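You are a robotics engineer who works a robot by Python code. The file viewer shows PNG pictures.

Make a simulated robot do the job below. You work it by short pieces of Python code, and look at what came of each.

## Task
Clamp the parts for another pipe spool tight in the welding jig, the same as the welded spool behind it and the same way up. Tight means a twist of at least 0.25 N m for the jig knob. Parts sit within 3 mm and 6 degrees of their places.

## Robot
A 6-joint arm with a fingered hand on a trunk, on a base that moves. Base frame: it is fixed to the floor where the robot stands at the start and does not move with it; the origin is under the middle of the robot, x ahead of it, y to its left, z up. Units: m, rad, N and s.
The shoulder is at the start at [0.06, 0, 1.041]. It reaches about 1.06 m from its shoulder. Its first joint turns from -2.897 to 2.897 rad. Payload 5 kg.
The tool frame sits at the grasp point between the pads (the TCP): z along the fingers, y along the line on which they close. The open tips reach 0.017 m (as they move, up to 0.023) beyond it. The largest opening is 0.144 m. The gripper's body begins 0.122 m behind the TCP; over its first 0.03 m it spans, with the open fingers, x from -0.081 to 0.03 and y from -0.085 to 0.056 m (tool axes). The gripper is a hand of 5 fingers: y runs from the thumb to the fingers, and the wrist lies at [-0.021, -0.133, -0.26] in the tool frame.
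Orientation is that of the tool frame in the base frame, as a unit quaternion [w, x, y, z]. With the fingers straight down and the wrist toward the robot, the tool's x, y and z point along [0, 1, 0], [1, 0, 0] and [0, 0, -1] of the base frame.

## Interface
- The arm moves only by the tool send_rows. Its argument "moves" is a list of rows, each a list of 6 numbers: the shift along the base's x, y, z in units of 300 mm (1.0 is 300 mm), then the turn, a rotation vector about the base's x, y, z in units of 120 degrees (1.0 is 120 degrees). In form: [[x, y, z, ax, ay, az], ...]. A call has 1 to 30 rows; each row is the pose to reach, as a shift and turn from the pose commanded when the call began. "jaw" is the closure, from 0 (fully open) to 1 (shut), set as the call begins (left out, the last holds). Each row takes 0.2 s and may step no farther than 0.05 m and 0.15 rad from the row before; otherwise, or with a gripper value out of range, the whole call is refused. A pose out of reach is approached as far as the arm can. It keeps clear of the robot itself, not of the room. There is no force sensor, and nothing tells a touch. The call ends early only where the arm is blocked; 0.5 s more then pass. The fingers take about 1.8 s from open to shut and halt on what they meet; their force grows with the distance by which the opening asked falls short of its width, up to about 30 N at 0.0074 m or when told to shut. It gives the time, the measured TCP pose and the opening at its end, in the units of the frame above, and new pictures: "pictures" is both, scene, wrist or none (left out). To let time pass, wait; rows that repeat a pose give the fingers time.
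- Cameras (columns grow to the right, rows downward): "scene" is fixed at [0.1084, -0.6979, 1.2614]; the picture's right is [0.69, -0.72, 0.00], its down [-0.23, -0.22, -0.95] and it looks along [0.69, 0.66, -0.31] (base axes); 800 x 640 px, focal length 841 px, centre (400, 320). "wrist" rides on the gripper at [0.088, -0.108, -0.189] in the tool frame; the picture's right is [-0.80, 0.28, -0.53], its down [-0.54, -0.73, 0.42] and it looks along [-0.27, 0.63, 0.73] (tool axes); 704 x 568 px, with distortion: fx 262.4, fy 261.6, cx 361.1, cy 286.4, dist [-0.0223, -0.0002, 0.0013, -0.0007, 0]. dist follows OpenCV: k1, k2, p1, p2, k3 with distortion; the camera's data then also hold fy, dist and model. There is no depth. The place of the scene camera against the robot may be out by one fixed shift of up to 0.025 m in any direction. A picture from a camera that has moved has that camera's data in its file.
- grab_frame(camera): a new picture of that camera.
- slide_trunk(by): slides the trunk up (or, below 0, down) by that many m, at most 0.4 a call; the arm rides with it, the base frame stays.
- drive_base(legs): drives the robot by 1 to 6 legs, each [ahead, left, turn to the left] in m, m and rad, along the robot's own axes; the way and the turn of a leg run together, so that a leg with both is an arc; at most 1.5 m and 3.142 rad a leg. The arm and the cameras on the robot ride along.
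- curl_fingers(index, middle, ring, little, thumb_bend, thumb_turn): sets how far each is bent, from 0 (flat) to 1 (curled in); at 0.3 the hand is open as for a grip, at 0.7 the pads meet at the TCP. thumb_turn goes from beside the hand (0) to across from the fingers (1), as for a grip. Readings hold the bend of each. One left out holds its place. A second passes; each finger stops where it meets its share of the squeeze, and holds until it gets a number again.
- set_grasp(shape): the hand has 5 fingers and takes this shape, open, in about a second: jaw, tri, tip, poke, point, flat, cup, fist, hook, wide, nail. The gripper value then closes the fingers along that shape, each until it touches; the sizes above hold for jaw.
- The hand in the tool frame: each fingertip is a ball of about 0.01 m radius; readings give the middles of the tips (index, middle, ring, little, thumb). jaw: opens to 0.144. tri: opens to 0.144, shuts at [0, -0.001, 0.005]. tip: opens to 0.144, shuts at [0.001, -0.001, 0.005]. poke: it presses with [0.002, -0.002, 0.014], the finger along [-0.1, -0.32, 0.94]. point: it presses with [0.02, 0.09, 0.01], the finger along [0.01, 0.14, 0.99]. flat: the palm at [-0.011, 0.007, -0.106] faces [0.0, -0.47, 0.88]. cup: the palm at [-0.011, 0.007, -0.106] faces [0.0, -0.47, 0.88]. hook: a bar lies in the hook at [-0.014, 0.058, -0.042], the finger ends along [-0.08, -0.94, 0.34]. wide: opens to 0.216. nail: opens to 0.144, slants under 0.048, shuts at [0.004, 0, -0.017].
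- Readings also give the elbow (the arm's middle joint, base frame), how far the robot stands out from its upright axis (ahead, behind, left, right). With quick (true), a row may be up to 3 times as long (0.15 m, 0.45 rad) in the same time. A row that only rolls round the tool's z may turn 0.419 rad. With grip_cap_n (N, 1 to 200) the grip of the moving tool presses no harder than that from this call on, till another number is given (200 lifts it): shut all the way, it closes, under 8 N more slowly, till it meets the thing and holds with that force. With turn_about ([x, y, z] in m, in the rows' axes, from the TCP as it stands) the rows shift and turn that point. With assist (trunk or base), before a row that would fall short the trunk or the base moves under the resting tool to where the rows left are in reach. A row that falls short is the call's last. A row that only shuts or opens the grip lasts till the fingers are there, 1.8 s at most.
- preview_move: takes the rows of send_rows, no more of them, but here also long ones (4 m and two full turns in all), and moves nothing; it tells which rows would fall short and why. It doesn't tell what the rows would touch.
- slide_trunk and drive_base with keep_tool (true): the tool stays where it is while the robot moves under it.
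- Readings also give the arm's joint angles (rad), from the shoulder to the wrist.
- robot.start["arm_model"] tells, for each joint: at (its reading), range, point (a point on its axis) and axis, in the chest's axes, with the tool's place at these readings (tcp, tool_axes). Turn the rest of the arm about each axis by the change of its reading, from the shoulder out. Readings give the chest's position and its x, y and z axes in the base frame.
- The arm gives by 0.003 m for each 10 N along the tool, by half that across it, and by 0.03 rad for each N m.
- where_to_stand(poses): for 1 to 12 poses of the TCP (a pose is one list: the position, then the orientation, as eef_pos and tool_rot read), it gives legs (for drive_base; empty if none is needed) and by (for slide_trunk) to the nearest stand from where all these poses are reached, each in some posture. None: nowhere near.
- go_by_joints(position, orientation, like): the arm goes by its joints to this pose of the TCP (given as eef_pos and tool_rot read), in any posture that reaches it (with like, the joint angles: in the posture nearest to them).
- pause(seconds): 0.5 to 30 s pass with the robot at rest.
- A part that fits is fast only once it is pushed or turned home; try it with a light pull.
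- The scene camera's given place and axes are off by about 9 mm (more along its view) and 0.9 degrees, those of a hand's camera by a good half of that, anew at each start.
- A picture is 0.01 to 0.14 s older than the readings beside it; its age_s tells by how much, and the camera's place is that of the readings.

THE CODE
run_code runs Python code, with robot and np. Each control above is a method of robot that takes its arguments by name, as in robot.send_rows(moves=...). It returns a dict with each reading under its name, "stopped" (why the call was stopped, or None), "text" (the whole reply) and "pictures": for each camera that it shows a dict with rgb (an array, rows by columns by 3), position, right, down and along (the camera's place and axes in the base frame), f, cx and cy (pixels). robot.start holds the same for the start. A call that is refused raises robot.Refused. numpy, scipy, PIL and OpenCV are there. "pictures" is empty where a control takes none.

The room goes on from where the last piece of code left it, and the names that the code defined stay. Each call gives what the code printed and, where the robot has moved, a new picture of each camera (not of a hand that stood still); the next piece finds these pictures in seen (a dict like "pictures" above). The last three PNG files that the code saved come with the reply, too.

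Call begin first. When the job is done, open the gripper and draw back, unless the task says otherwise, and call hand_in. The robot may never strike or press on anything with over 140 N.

Request:
begin()

```text
The code runs in /workdir/runs/start0.
time_s: 0.0
eef_pos: [0.3613, -0.3191, 1.1873]
tool_rot: [0.0, 0.708, 0.707, 0.0]
width: 0.1437
shape: jaw
bend: [0.3, 0.3, 0.3, 0.3, 0.3, 0.97]
fingertips: [[0.0089, 0.0806, 0.0051], [-0.0158, 0.0816, 0.0062], [-0.0388, 0.0829, -0.0001], [-0.0613, 0.0802, -0.0262], [0.0, -0.0837, 0.0035]]
joint angles: [1.114, -0.195, 0.0, 1.735, 0.12, 1.583, -1.648]
elbow: [0.0475, 0.0261, 1.3929]
trunk travel left (down, up): [-0.45, 0.14]
robot x, y, heading: [0.0018, -0.0015, 0.002]
stands out: [0.468, 0.319, 0.319, 0.407]
chest position: [0.0003, -0.0007, 1.0405]
chest axes: [[1.0, 0.0, -0.0001], [0.0, 1.0, 0.0003], [0.0001, -0.0003, 1.0]]
at 0 s; pictures: scene, wrist
```

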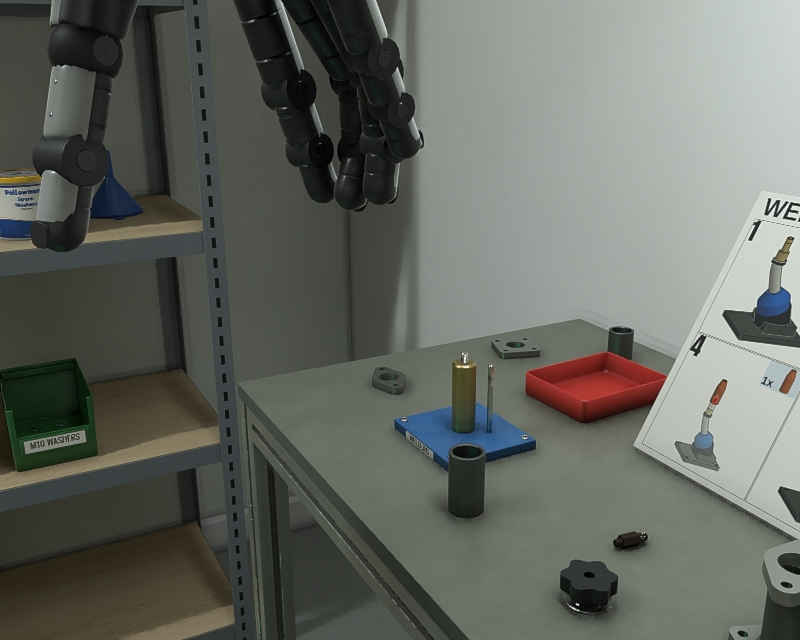

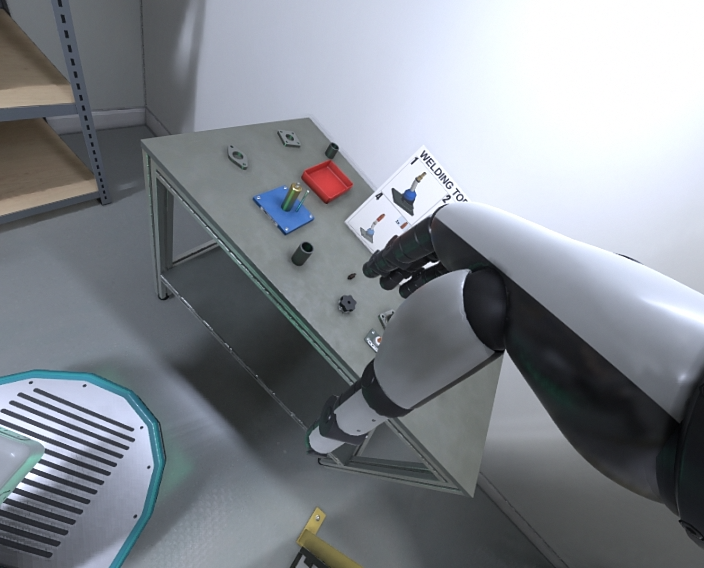

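```python
import json
from PIL import Image
s=robot.start
for k,v in s.items():
    if k not in('pictures',):
        print(k, v if k!='text' else v[:100])
for c,p in s['pictures'].items():
    print(c,{k:(v if k!='rgb' else v.shape) for k,v in p.items()})
import os
print(os.getcwd(), os.listdir('.'))
im=Image.fromarray(s['pictures']['scene']['rgb'])
im.crop((340,300,800,640)).resize((1380,1020),Image.LANCZOS).save('a.png')
im=Image.fromarray(s['pictures']['wrist']['rgb'])
im.crop((200,100,480,380)).resize((1120,1120),Image.LANCZOS).save('b.png')
```

```text
stopped None
text time_s: 0.0
eef_pos: [0.3613, -0.3191, 1.1873]
tool_rot: [0.0, 0.708, 0.707, 0.0]
width: 0.1437
shap
time_s 0.0
eef_pos [0.3613, -0.3191, 1.1873]
tool_rot [0.0, 0.708, 0.707, 0.0]
width 0.1437
shape jaw
bend [0.3, 0.3, 0.3, 0.3, 0.3, 0.97]
fingertips [[0.0089, 0.0806, 0.0051], [-0.0158, 0.0816, 0.0062], [-0.0388, 0.0829, -0.0001], [-0.0613, 0.0802, -0.0262], [0.0, -0.0837, 0.0035]]
joint angles [1.114, -0.195, 0.0, 1.735, 0.12, 1.583, -1.648]
elbow [0.0475, 0.0261, 1.3929]
trunk travel left (down, up) [-0.45, 0.14]
robot x, y, heading [0.0018, -0.0015, 0.002]
stands out [0.468, 0.319, 0.319, 0.407]
chest position [0.0003, -0.0007, 1.0405]
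chest axes [[1.0, 0.0, -0.0001], [0.0, 1.0, 0.0003], [0.0001, -0.0003, 1.0]]
arm_model {'at': [1.11387, -0.19565, 0.0, 1.73486, 0.12078, 1.58371, -1.64724], 'range': [[-2.86234, 2.86234], [-1.46608, 2.05949], [0.0, 0.0], [0.03491, 2.56563], [-2.86234, 2.86234], [-2.86234, 2.86234], [-3.00197, 3.00197]], 'point': [[0.0599, 0.0003, -0.1714], [0.0599, 0.0003, 0.0002], [0.0508, 0.0189, 0.1043], [0.0465, 0.0277, 0.3548], [0.1038, -0.089, 0.3981], [0.2268, -0.3392, 0.4071], [0.269, -0.3392, 0.3512]], 'axis': [[0.0001, -0.0003, -1.0], [0.8974, 0.4412, 0.0], [0.0, 0.0, 0.0], [0.8974, 0.4412, 0.0], [0.441, -0.8969, 0.032], [0.9905, -0.0663, 0.1202], [0.6018, -0.0006, -0.7986]], 'slides': [False, False, False, False, False, False, False], 'tcp': [0.3602, -0.3181, 0.1469], 'tool_axes': [[0.0003, 1.0, -0.0005], [1.0, -0.0003, 0.0], [0.0, -0.0005, -1.0]]}
scene {'position': array([ 0.1084, -0.6979,  1.2614]), 'right': array([ 0.6901, -0.7238,  0.    ]), 'down': array([-0.2278, -0.2172, -0.9492]), 'along': array([ 0.687 ,  0.655 , -0.3148]), 'f': 840.7, 'cx': 400.0, 'cy': 320.0, 'age_s': 0.019, 'rgb': (640, 800, 3)}
wrist {'position': array([ 0.251 , -0.2322,  1.3768]), 'right': array([ 0.2847, -0.7968,  0.5329]), 'down': array([-0.7256, -0.5424, -0.4234]), 'along': array([ 0.6264, -0.2661, -0.7326]), 'f': 262.4, 'cx': 361.1, 'cy': 286.4, 'fy': 261.6, 'dist': array([-0.0223, -0.0002,  0.0013, -0.0007,  0.    ]), 'model': 'radial', 'age_s': 0.019, 'rgb': (568, 704, 3)}
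/workdir/runs/start0 ['now.json', '.link', '.new', '.mark', '.shown', 'printed.txt', 'pics']
at 0 s; pictures: a.png, b.png
```

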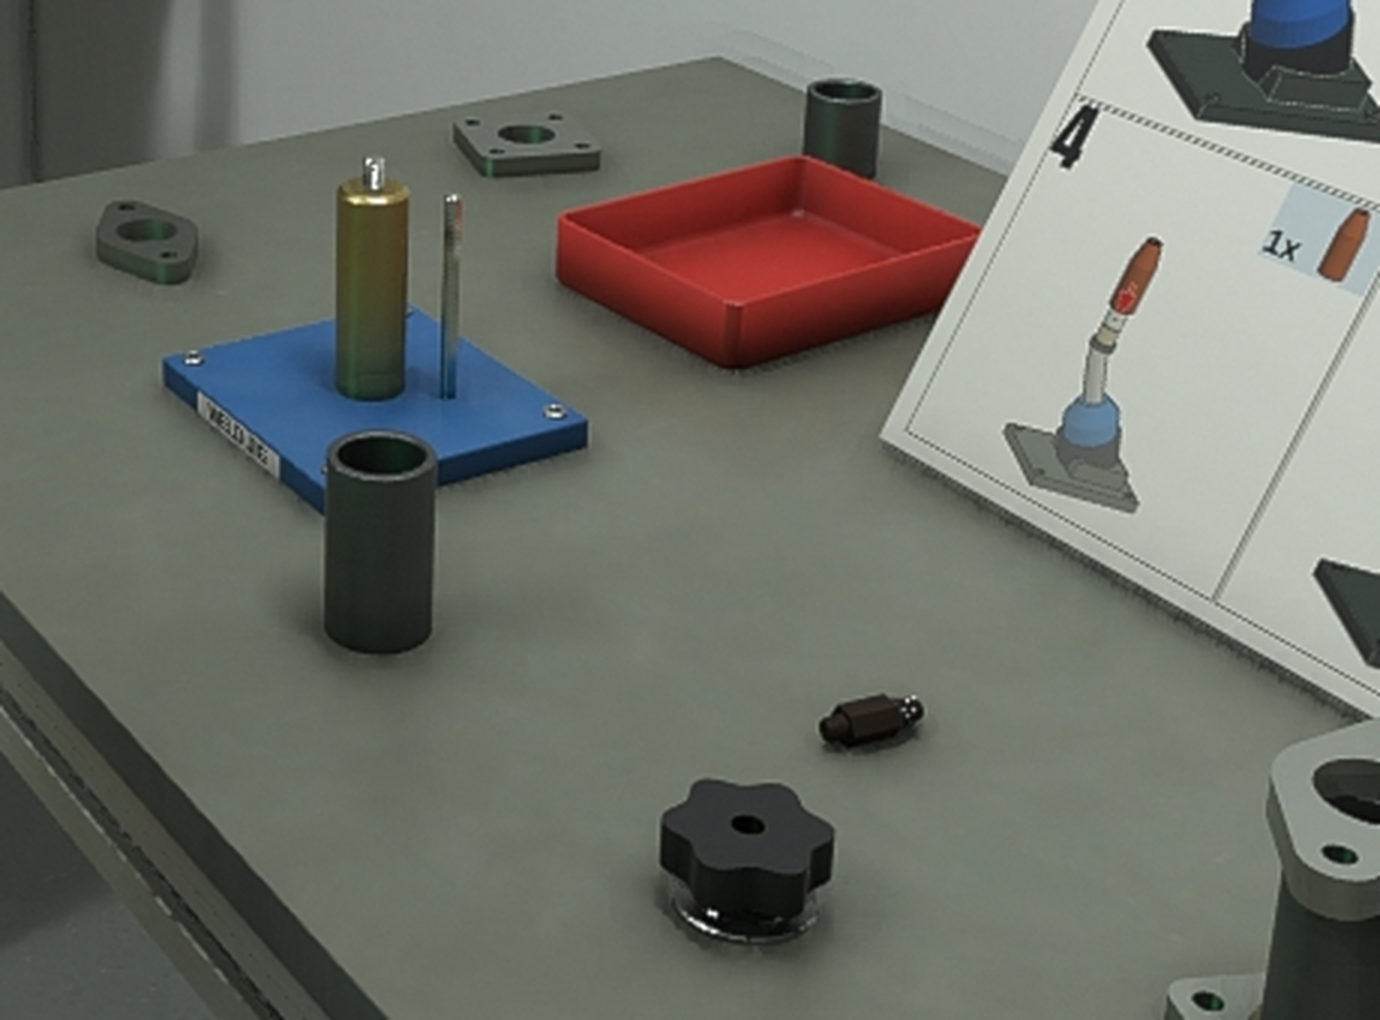

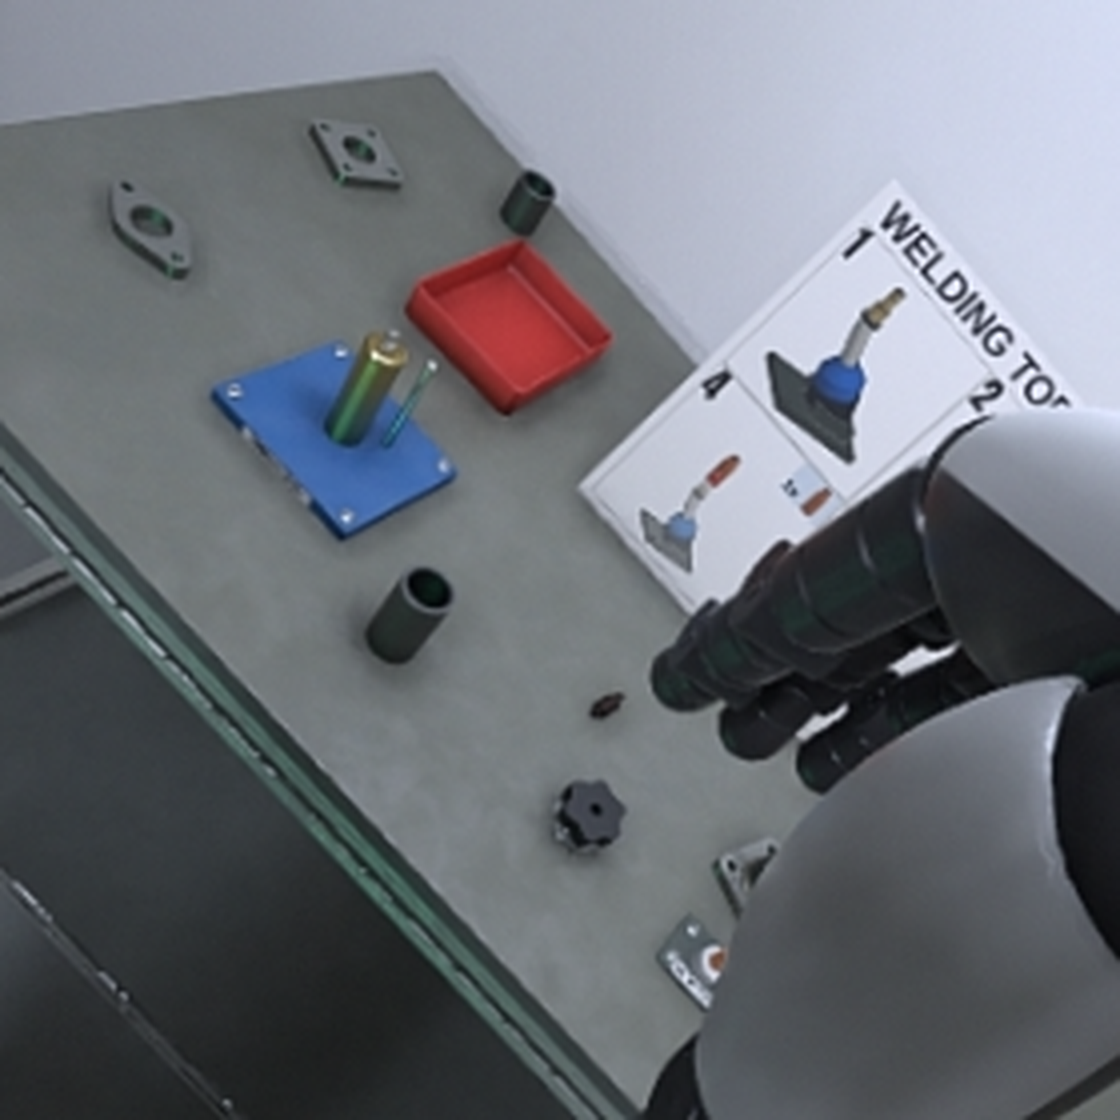

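```python
import cv2
from scipy.spatial.transform import Rotation as Rot
from PIL import Image, ImageDraw
np.set_printoptions(precision=4,suppress=True,linewidth=150)
def camR(p):
    R=np.stack([p['right'],p['down'],p['along']],1).astype(float)
    u,_,vt=np.linalg.svd(R); return u@vt
def Kd(p):
    K=np.array([[p['f'],0,p['cx']],[0,p.get('fy',p['f']),p['cy']],[0,0,1.]])
    return K,np.array(p.get('dist',np.zeros(5)),float)
def ray(p,uv):
    K,d=Kd(p)
    n=cv2.undistortPoints(np.array(uv,float).reshape(-1,1,2),K,d).reshape(-1,2)
    v=np.c_[n,np.ones(len(n))]@camR(p).T
    v/=np.linalg.norm(v,axis=1,keepdims=True)
    return v[0] if np.ndim(uv)==1 else v
def proj(p,X):
    K,d=Kd(p); X=np.array(X,float)
    Xc=(X.reshape(-1,3)-p['position'])@camR(p)
    uv,_=cv2.projectPoints(Xc,np.zeros(3),np.zeros(3),K,d)
    uv=uv.reshape(-1,2)
    return uv[0] if X.ndim==1 else uv
def onz(p,uv,z):
    v=ray(p,uv); o=np.array(p['position'])
    t=(z-o[2])/v[...,2]
    return o+v*np.array(t)[...,None]
def tri(obs):
    A=np.zeros((3,3));b=np.zeros(3)
    for p,uv in obs:
        v=ray(p,uv);M=np.eye(3)-np.outer(v,v);A+=M;b+=M@p['position']
    X=np.linalg.solve(A,b)
    return X,[np.round(proj(p,X)-uv,1) for p,uv in obs]
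def crop(p,box,sc,name,grid=True,pts=None,gamma=1.0):
    rgb=p['rgb'] if isinstance(p,dict) else p
    if gamma!=1.0: rgb=(255*(rgb/255.)**gamma).astype(np.uint8)
    x0,y0,x1,y1=[int(v) for v in box]
    im=Image.fromarray(rgb).crop((x0,y0,x1,y1)).resize((int((x1-x0)*sc),int((y1-y0)*sc)),Image.BICUBIC)
    d=ImageDraw.Draw(im)
    if grid:
        st=10 if (x1-x0)<=200 else 20 if (x1-x0)<=400 else 50
        for x in range((x0//st+1)*st,x1,st):
            X=(x-x0+.5)*sc; d.line([X,0,X,8],fill=(255,255,0)); d.text((X+2,8),str(x),fill=(255,255,0))
        for y in range((y0//st+1)*st,y1,st):
            Y=(y-y0+.5)*sc; d.line([0,Y,8,Y],fill=(255,255,0)); d.text((10,Y-5),str(y),fill=(255,255,0))
    if pts is not None:
        for u,v in np.array(pts).reshape(-1,2):
            X=(u-x0+.5)*sc;Y=(v-y0+.5)*sc
            d.ellipse([X-1,Y-1,X+1,Y+1],fill=(255,0,0))
    if name: im.save(name)
    return im
S0=s['pictures']['scene'];W0=s['pictures']['wrist']
def sc(u,v): return (340+u/3,300+v/3)
def wr(u,v): return (200+u/4,100+v/4)
for n,a,b in [('tablecorner',(718,58),(435,71)),('oval',(147,231),(151,218)),('square',(526,133),(360,150)),('shortpipe',(843,89),(537,185)),('stud',(374,160),(393,333)),('pin',(452,197),(432,363)),('longpipe',(380,453),(429,590)),('knob',(748,824),(596,809)),('boltL',(192,357),(234,390)),('boltR',(554,410),(444,465)),('nipple',(872,720),(605,706)),('spoolhole',(1208,1000),(730,863))]:
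    print(n,*tri([(S0,sc(*a)),(W0,wr(*b))]))
print(tri([(S0,(238,383)),(W0,(141,140))]))
```

```text
tablecorner [1.2979 0.0168 0.8125] [array([-0.5,  0.6]), array([ 0.3, -0.2])]
oval [0.8666 0.046  0.8272] [array([-0.1,  0.1]), array([ 0.1, -0. ])]
square [ 1.086  -0.0044  0.8291] [array([-0.3,  0.3]), array([ 0.2, -0.1])]
shortpipe [ 1.1664 -0.132   0.8617] [array([-0.7,  0.9]), array([ 0.4, -0.3])]
stud [ 0.7973 -0.1412  0.9293] [array([-0.,  0.]), array([ 0., -0.])]
pin [ 0.81   -0.1685  0.9183] [array([-0.,  0.]), array([ 0., -0.])]
longpipe [ 0.674  -0.2459  0.8902] [array([-0.5,  0.4]), array([ 0.2, -0.1])]
knob [ 0.6332 -0.4083  0.8521] [array([-0.5,  0.4]), array([ 0.2, -0.1])]
boltL [ 0.7688 -0.0743  0.8363] [array([-0.3,  0.3]), array([ 0.2, -0.1])]
boltR [ 0.8246 -0.2083  0.8387] [array([-0.4,  0.4]), array([ 0.2, -0.1])]
nipple [ 0.7294 -0.3929  0.8313] [array([-1.3,  1.3]), array([ 0.5, -0.3])]
spoolhole [ 0.6689 -0.5204  0.8363] [array([-0.8,  0.7]), array([ 0.2, -0.2])]
(array([0.7267, 0.2007, 0.8154]), [array([-1. ,  0.6]), array([ 0.7, -0.3])])
at 0 s; pictures: none, as the robot has not moved
```

```python
def q2R(q): return Rot.from_quat([q[1],q[2],q[3],q[0]]).as_matrix()
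def R2q(R):
    x,y,z,w=Rot.from_matrix(R).as_quat(); return [float(w),float(x),float(y),float(z)]
class St: pass
st=St(); st.p=np.array(s['eef_pos']); st.R=q2R(s['tool_rot']); st.last=s
PICS={}
def Rz(a): return Rot.from_euler('z',a,degrees=True).as_matrix()
def Rx(a): return Rot.from_euler('x',a,degrees=True).as_matrix()
def Ry(a): return Rot.from_euler('y',a,degrees=True).as_matrix()
RD=np.array([[0,1,0],[1,0,0],[0,0,-1.]]).T
def row(p,R):
    return [float(v) for v in np.r_[(np.array(p)-st.p)/0.3, Rot.from_matrix(R@st.R.T).as_rotvec()/np.radians(120)]]
def interp(p0,R0,p1,R1,step=0.04,rstep=0.12):
    rv=Rot.from_matrix(R1@R0.T).as_rotvec()
    n=max(1,int(np.ceil(max(np.linalg.norm(p1-p0)/step,np.linalg.norm(rv)/rstep)-1e-9)))
    return [(p0+(p1-p0)*i/n, Rot.from_rotvec(rv*i/n).as_matrix()@R0) for i in range(1,n+1)]
def info(r):
    Rm=q2R(r['tool_rot'])
    print('t=%.1f'%r['time_s'],'pos',np.array(r['eef_pos']),'err mm',np.round((np.array(r['eef_pos'])-st.p)*1000,1),'rot err deg',np.round(np.degrees(Rot.from_matrix(Rm@st.R.T).as_rotvec()),2),'w',r['width'],'stop',r['stopped'])
def send(poses,quiet=False,**kw):
    r=None
    while poses:
        ch=poses[:30];poses=poses[30:]
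        k=dict(kw)
        if poses: k.pop('pictures',None)
        r=robot.send_rows(moves=[row(p,R) for p,R in ch],**k)
        st.last=r
        if r['stopped']:
            print('STOPPED',r['text'])
            st.p=np.array(r['eef_pos']);st.R=q2R(r['tool_rot']);break
        st.p=np.array(ch[-1][0],float);st.R=ch[-1][1].copy()
    if not quiet: info(r)
    return r
def goto(p=None,R=None,step=0.04,rstep=0.12,hold=0,**kw):
    p=st.p if p is None else np.array(p,float); R=st.R if R is None else R
    ps=interp(st.p,st.R,p,R,step,rstep)
    return send(ps+[ps[-1]]*hold,**kw)
def prev(p,R):
    r=robot.preview_move(moves=[row(p,R)]); print(r['text']); return r
def sync(r):
    st.last=r; st.p=np.array(r['eef_pos']);st.R=q2R(r['tool_rot'])
def snap(name,cam='wrist'):
    r=robot.grab_frame(camera=cam); p=r['pictures'][cam]; p['read']=st.last; PICS[name]=p; return p
Rt0=q2R(s['tool_rot'])
CAMP=Rt0.T@(W0['position']-np.array(s['eef_pos'])); CAMR=Rt0.T@camR(W0)
print(CAMP,CAMR)
prev([0.45,-0.60,1.15],Rz(-18)@RD)
prev([0.55,-0.62,1.10],Rz(-18)@RD)
```

```text
[ 0.0867 -0.1104 -0.1895] [[-0.7964 -0.5434 -0.2652]
 [ 0.2858 -0.7248  0.6268]
 [-0.5329  0.4234  0.7326]]
every row is in reach
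fingertips at the last pose, as now bent (base frame): [[0.529, -0.616, 1.145], [0.522, -0.64, 1.144], [0.516, -0.662, 1.15], [0.506, -0.682, 1.176], [0.37, -0.574, 1.147]]
every row is in reach
fingertips at the last pose, as now bent (base frame): [[0.629, -0.636, 1.095], [0.622, -0.66, 1.094], [0.616, -0.682, 1.1], [0.606, -0.702, 1.126], [0.47, -0.594, 1.097]]
at 0 s; pictures: scene, wrist
```

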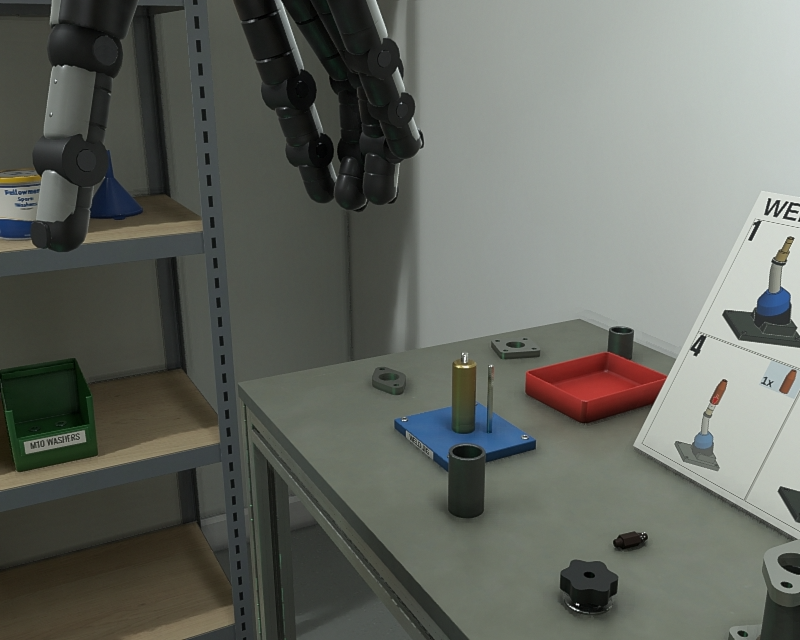

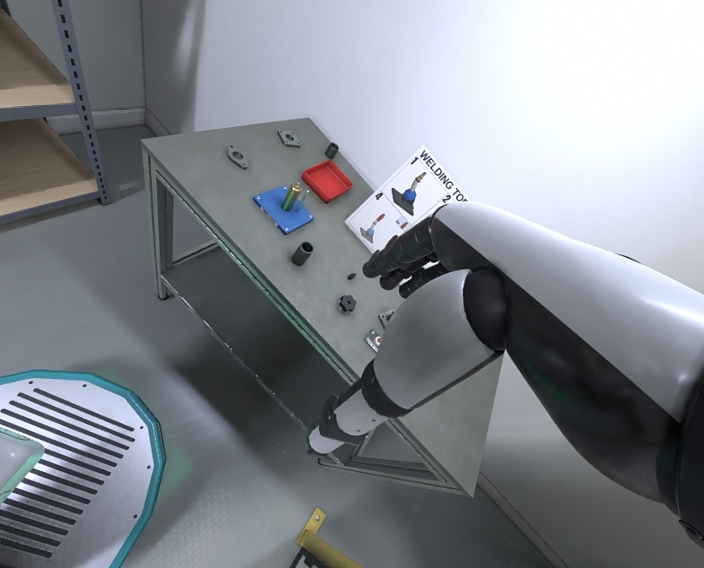

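```python
r=goto([0.50,-0.62,1.08],Rz(-18)@RD,hold=2)
p=snap('v1'); crop(p,(180,100,480,400),4,'a.png')
```

```text
t=3.4 pos [ 0.5006 -0.6152  1.0804] err mm [0.6 4.8 0.4] rot err deg [0.09 0.07 0.02] w 0.1437 stop None
at 3 s; pictures: scene, wrist, a.png
```

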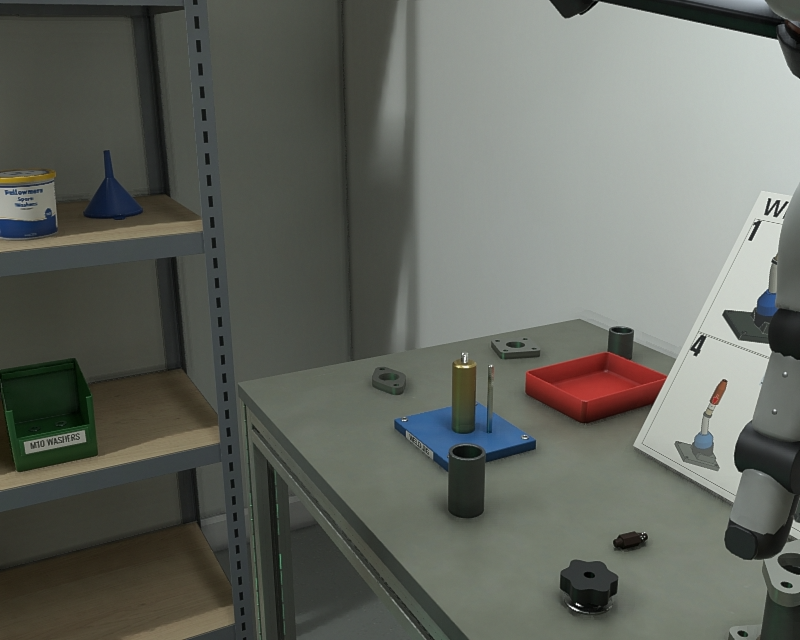

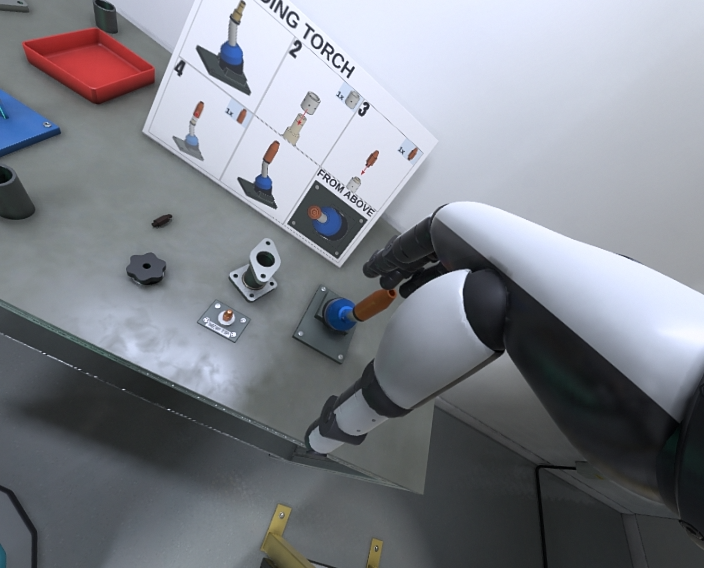

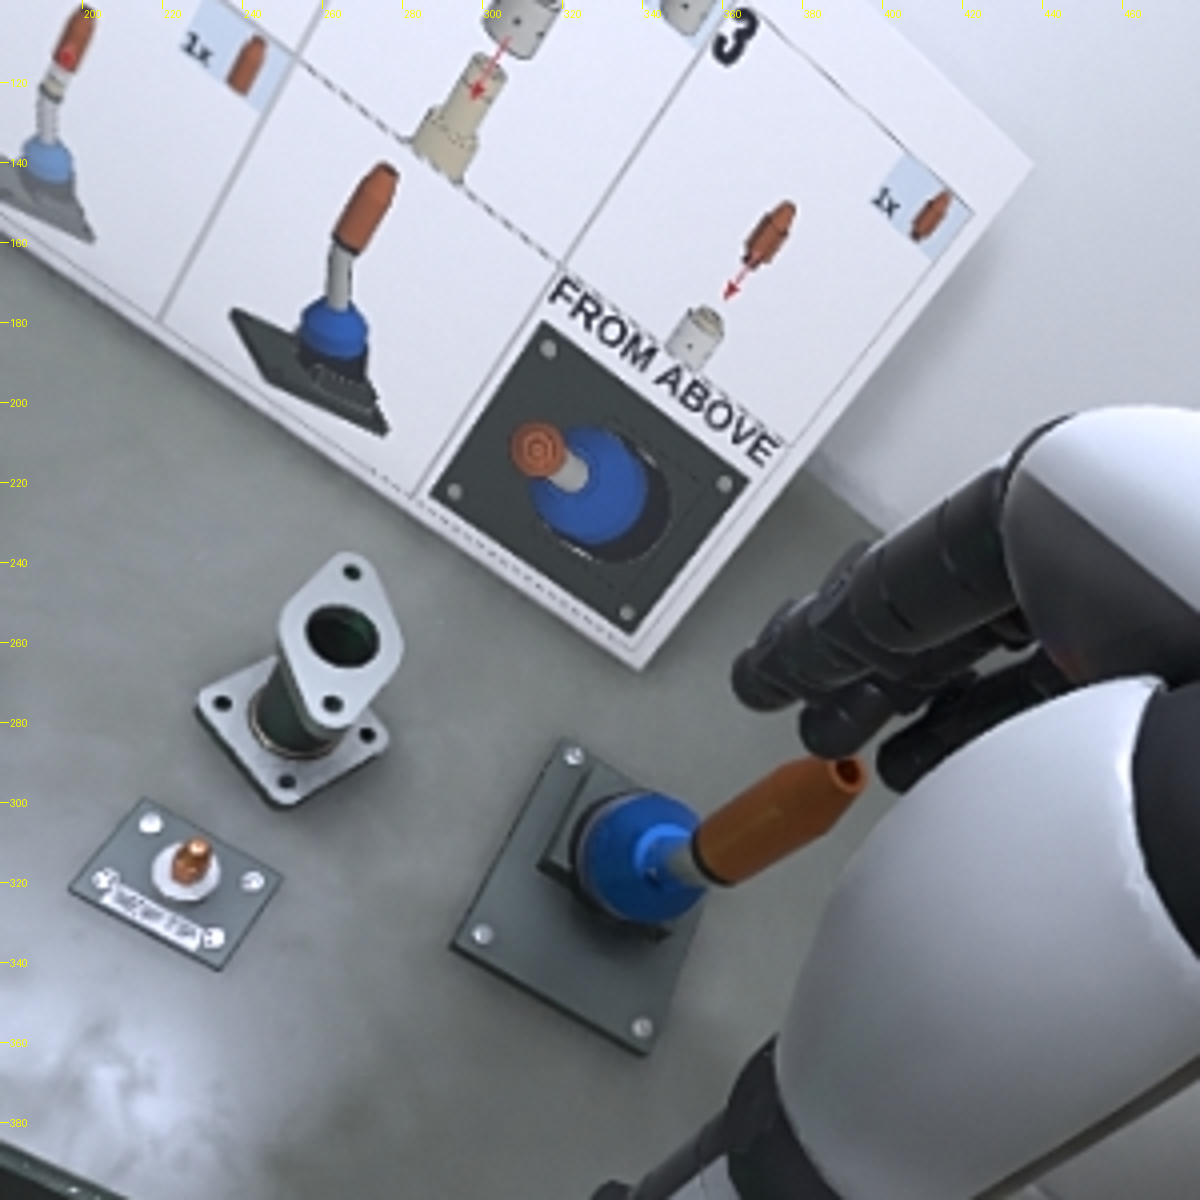

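```python
def look(name,p=None,R=None,**kw):
    if p is not None or R is not None: goto(p,R,quiet=True,**kw)
    r=robot.pause(seconds=0.7); st.last=r; info(r)
    return snap(name)
p=look('v1')
print(st.last['text'])
p=look('v2',[0.56,-0.50,1.04],Rz(-18)@RD)
p=look('v3',[0.62,-0.33,1.04],Rz(-18)@RD)
Image.fromarray(PICS['v2']['rgb']).resize((1408,1136),Image.BICUBIC).save('a.png')
Image.fromarray(PICS['v3']['rgb']).resize((1408,1136),Image.BICUBIC).save('b.png')
```

```text
t=4.0 pos [ 0.5006 -0.6156  1.0804] err mm [0.6 4.4 0.4] rot err deg [0.09 0.07 0.02] w 0.1437 stop None
time_s: 4.0
eef_pos: [0.5006, -0.6156, 1.0804]
tool_rot: [-0.001, 0.809, 0.588, 0.0]
width: 0.1437
shape: jaw
bend: [0.3, 0.3, 0.3, 0.3, 0.3, 0.97]
fingertips: [[0.0089, 0.0806, 0.0051], [-0.0158, 0.0816, 0.0062], [-0.0388, 0.0829, -0.0001], [-0.0605, 0.0798, -0.0266], [0.0, -0.0837, 0.0035]]
joint angles: [1.094, 0.712, 0.0, 0.81, 0.086, 1.388, -1.264]
elbow: [0.1817, -0.2342, 1.2851]
trunk travel left (down, up): [-0.45, 0.14]
robot x, y, heading: [0.0018, -0.0015, 0.002]
stands out: [0.603, 0.319, 0.319, 0.712]
chest position: [0.0001, -0.0022, 1.0408]
chest axes: [[1.0, 0.0, -0.0007], [0.0, 1.0, 0.0014], [0.0007, -0.0014, 1.0]]
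t=6.0 pos [ 0.5612 -0.4987  1.0401] err mm [1.2 1.3 0.1] rot err deg [0.   0.   0.18] w 0.1439 stop None
t=8.2 pos [ 0.6203 -0.3281  1.0426] err mm [0.3 1.9 2.6] rot err deg [ 0.07 -0.09  0.18] w 0.1439 stop None
at 8 s; pictures: scene, wrist, a.png, b.png
```

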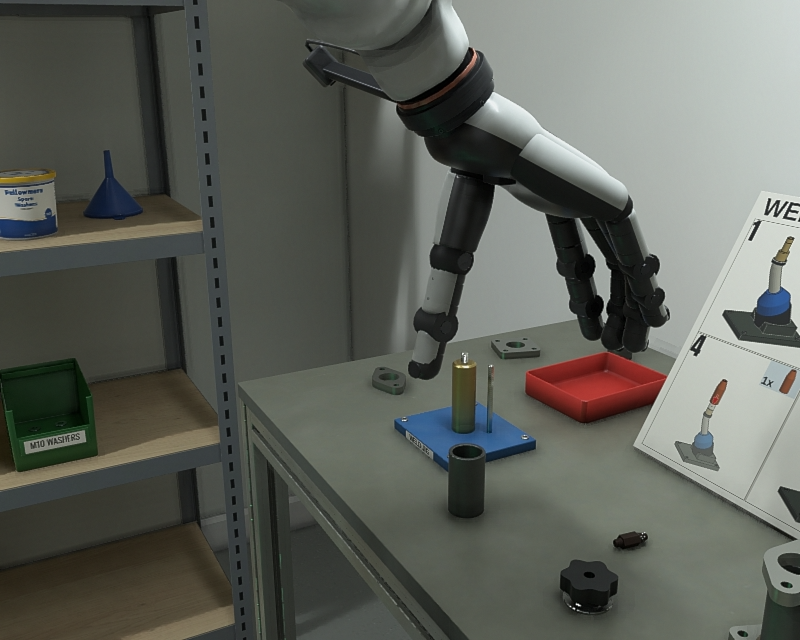

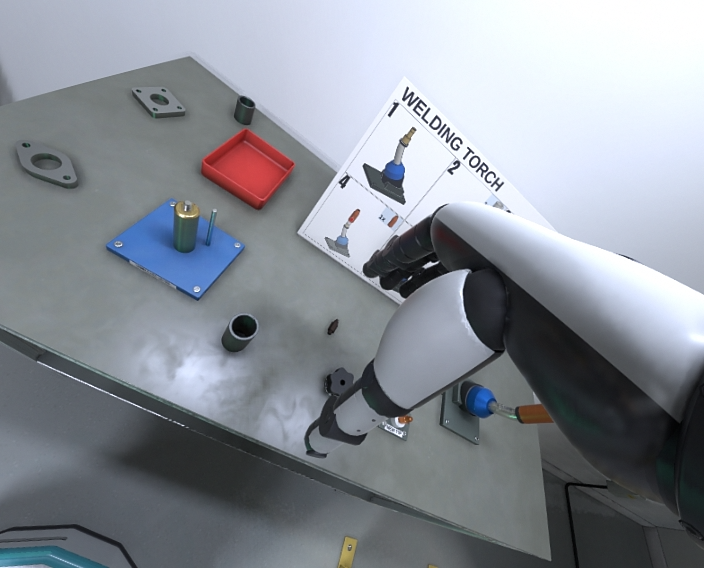

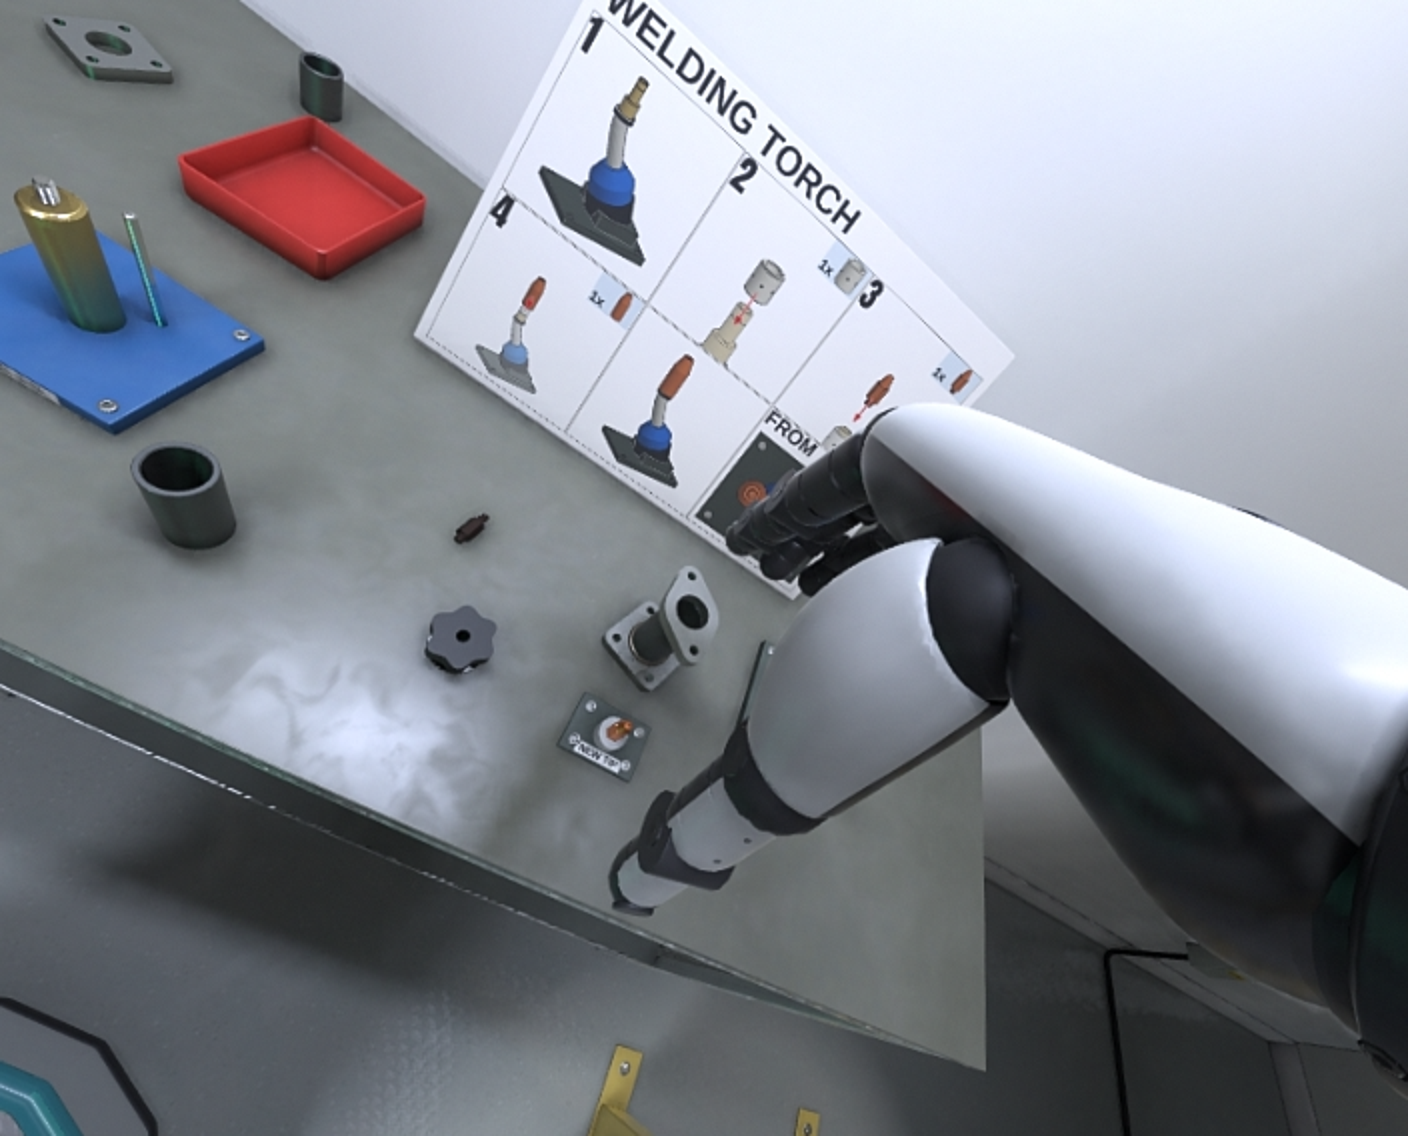

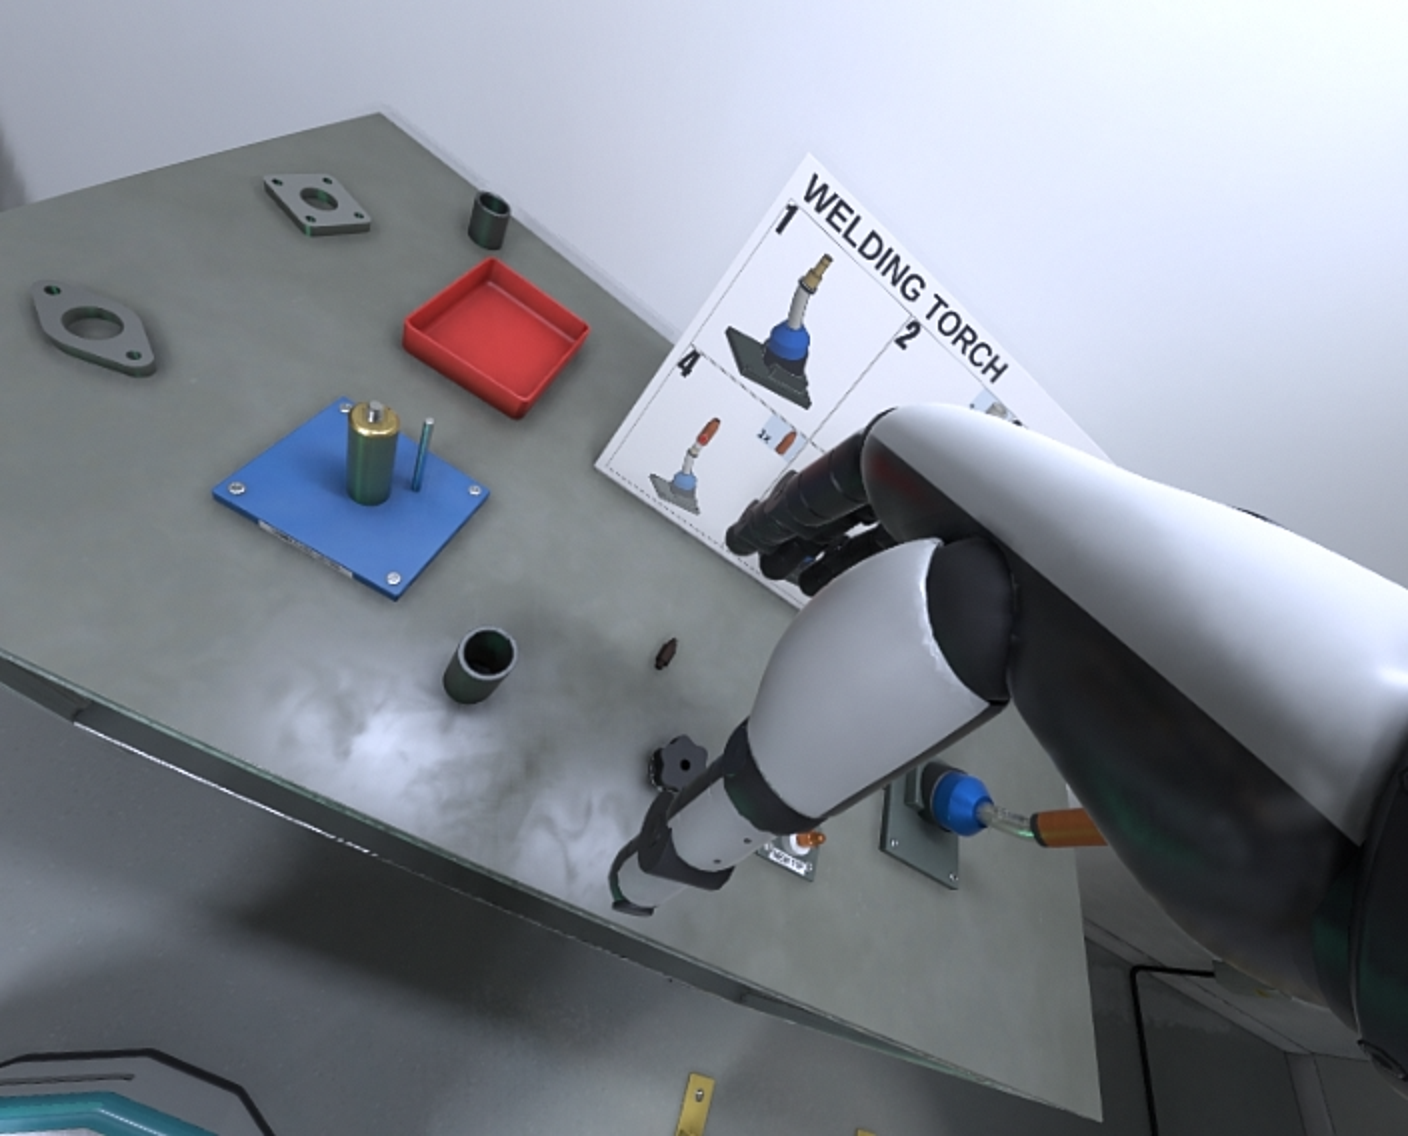

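```python
PICS['S0']=S0;PICS['W0']=W0
V=PICS
def T(*a): return tri([(PICS[a[i]],np.array(a[i+1],float)) for i in range(0,len(a),2)])
h=lambda u,v:(u/2-.25,v/2-.25)
print('card TL',T('v3',h(809,152),'W0',(423,145),'S0',(762,191)))
print('card BL',T('v3',h(595,465),'v2',h(415,336),'S0',(634,446)))
print('card TR',T('v2',h(1015,355),'v1',(438,141)))
print('torch nozzle base',T('v3',h(1038,829),'v1',(358,312)))
print('sample top',T('v2',h(691,612),'v1',(265.3,258.5)))
print('sample top hole1',T('v2',h(692,576),'v1',(267.6,242.6)))
print('sample top hole2',T('v2',h(691,648),'v1',(262.6,275.5),'S0',sc(1339,853)))
print('sample bot hole1',T('v2',h(616,637),'v1',(235,275.3),'S0',sc(1208,1000)))
print('sample bot hole2',T('v2',h(647,672),'v1',(251.3,295)))
print('longpipe',T('v2',h(177,467),'v3',h(489,652)))
print('shortpipe',T('v2',h(321,64),'v3',h(492,203),'S0',sc(843,89)))
print('stud',T('v2',h(42,182),'v3',h(376,405),'S0',sc(374,160)))
print('pin',T('v2',h(129,216),'v3',h(429,422),'S0',sc(452,197)))
print('knob',T('v2',h(462,635),'v3',h(684,765),'v1',(146.5,266)))
```

```text
card TL (array([ 1.0409, -0.3521,  1.1077]), [array([-2.8,  0.6]), array([1.6, 0.4]), array([-0.9, -1.1])])
card BL (array([ 0.8944, -0.3018,  0.837 ]), [array([-1.3, -1.6]), array([4.1, 3.1]), array([-3.6, -1.9])])
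card TR (array([ 0.8955, -0.7514,  1.1133]), [array([-0.4,  0.6]), array([ 0.3, -0.6])])
torch nozzle base (array([ 0.5876, -0.6786,  0.9727]), [array([ 0.1, -0.3]), array([-0.2,  0.3])])
sample top (array([ 0.6579, -0.5428,  0.9245]), [array([ 0. , -0.1]), array([-0. ,  0.1])])
sample top hole1 (array([ 0.6856, -0.5397,  0.9279]), [array([-0.1,  0.2]), array([ 0.1, -0.2])])
sample top hole2 (array([ 0.6366, -0.5505,  0.9123]), [array([-0.3, -0.7]), array([2.6, 0.2]), array([-5.6,  0.1])])
sample bot hole1 (array([ 0.6642, -0.5177,  0.8386]), [array([-0.3, -0.9]), array([3.1, 0.5]), array([-6.5, -0.5])])
sample bot hole2 (array([ 0.6347, -0.5463,  0.8446]), [array([-0.5,  0.9]), array([ 0.6, -0.9])])
longpipe (array([ 0.6573, -0.248 ,  0.9164]), [array([-0.6,  0.5]), array([ 0.4, -0.5])])
shortpipe (array([ 1.1591, -0.1316,  0.8681]), [array([4.8, 5.3]), array([-1.4, -2.2]), array([-3.2, -2.1])])
stud (array([ 0.7851, -0.1448,  0.9371]), [array([10.4,  6.5]), array([-1.6, -1.9]), array([-4.4, -3.1])])
pin (array([ 0.7975, -0.1721,  0.9261]), [array([8.3, 6.2]), array([-1.2, -2.3]), array([-4.2, -2.8])])
knob (array([ 0.6202, -0.4035,  0.8729]), [array([0.5, 1.1]), array([-0. , -0.8]), array([-0.7, -0.4])])
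at 8 s; pictures: none, as the robot has not moved
```

```python
for p_,R_ in [([0.76,-0.20,1.04],Rz(-18)@RD),([0.80,-0.10,1.04],Rz(20)@RD),([0.72,-0.05,1.04],Rz(-55)@RD)]:
    prev(p_,R_)
p=look('v4',[0.76,-0.20,1.04],Rz(-18)@RD)
p=look('v5',[0.80,-0.10,1.04],Rz(20)@RD)
print(st.last['joint angles'])
p=look('v6',[0.72,-0.05,1.04],Rz(-55)@RD)
print(st.last['joint angles'])
for n,f in (('v4','a'),('v5','b'),('v6','c')):
    Image.fromarray(PICS[n]['rgb']).resize((1408,1136),Image.BICUBIC).save(f+'.png')
```

```text
every row is in reach
fingertips at the last pose, as now bent (base frame): [[0.839, -0.216, 1.035], [0.832, -0.24, 1.034], [0.826, -0.262, 1.04], [0.816, -0.282, 1.067], [0.68, -0.174, 1.037]]
every row is in reach
fingertips at the last pose, as now bent (base frame): [[0.872, -0.063, 1.035], [0.882, -0.086, 1.034], [0.89, -0.107, 1.04], [0.895, -0.129, 1.067], [0.721, -0.128, 1.037]]
every row is in reach
fingertips at the last pose, as now bent (base frame): [[0.773, -0.11, 1.035], [0.753, -0.126, 1.034], [0.735, -0.14, 1.04], [0.715, -0.15, 1.067], [0.671, 0.019, 1.037]]
t=11.0 pos [ 0.7578 -0.1972  1.0403] err mm [-2.2  2.8  0.3] rot err deg [0.   0.   0.18] w 0.1439 stop None
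t=13.4 pos [ 0.7985 -0.1014  1.0414] err mm [-1.5 -1.4  1.4] rot err deg [-0.25  0.04  0.11] w 0.1439 stop None
[0.26, 0.586, 0.0, 1.107, 0.138, 1.105, -1.08]
t=16.7 pos [ 0.7197 -0.05    1.04  ] err mm [-0.3  0.   0. ] rot err deg [-0.33 -0.1  -0.09] w 0.1439 stop None
[-0.086, 0.349, 0.0, 1.461, -0.991, 1.255, 0.941]
at 17 s; pictures: scene, wrist, a.png, b.png, c.png
```

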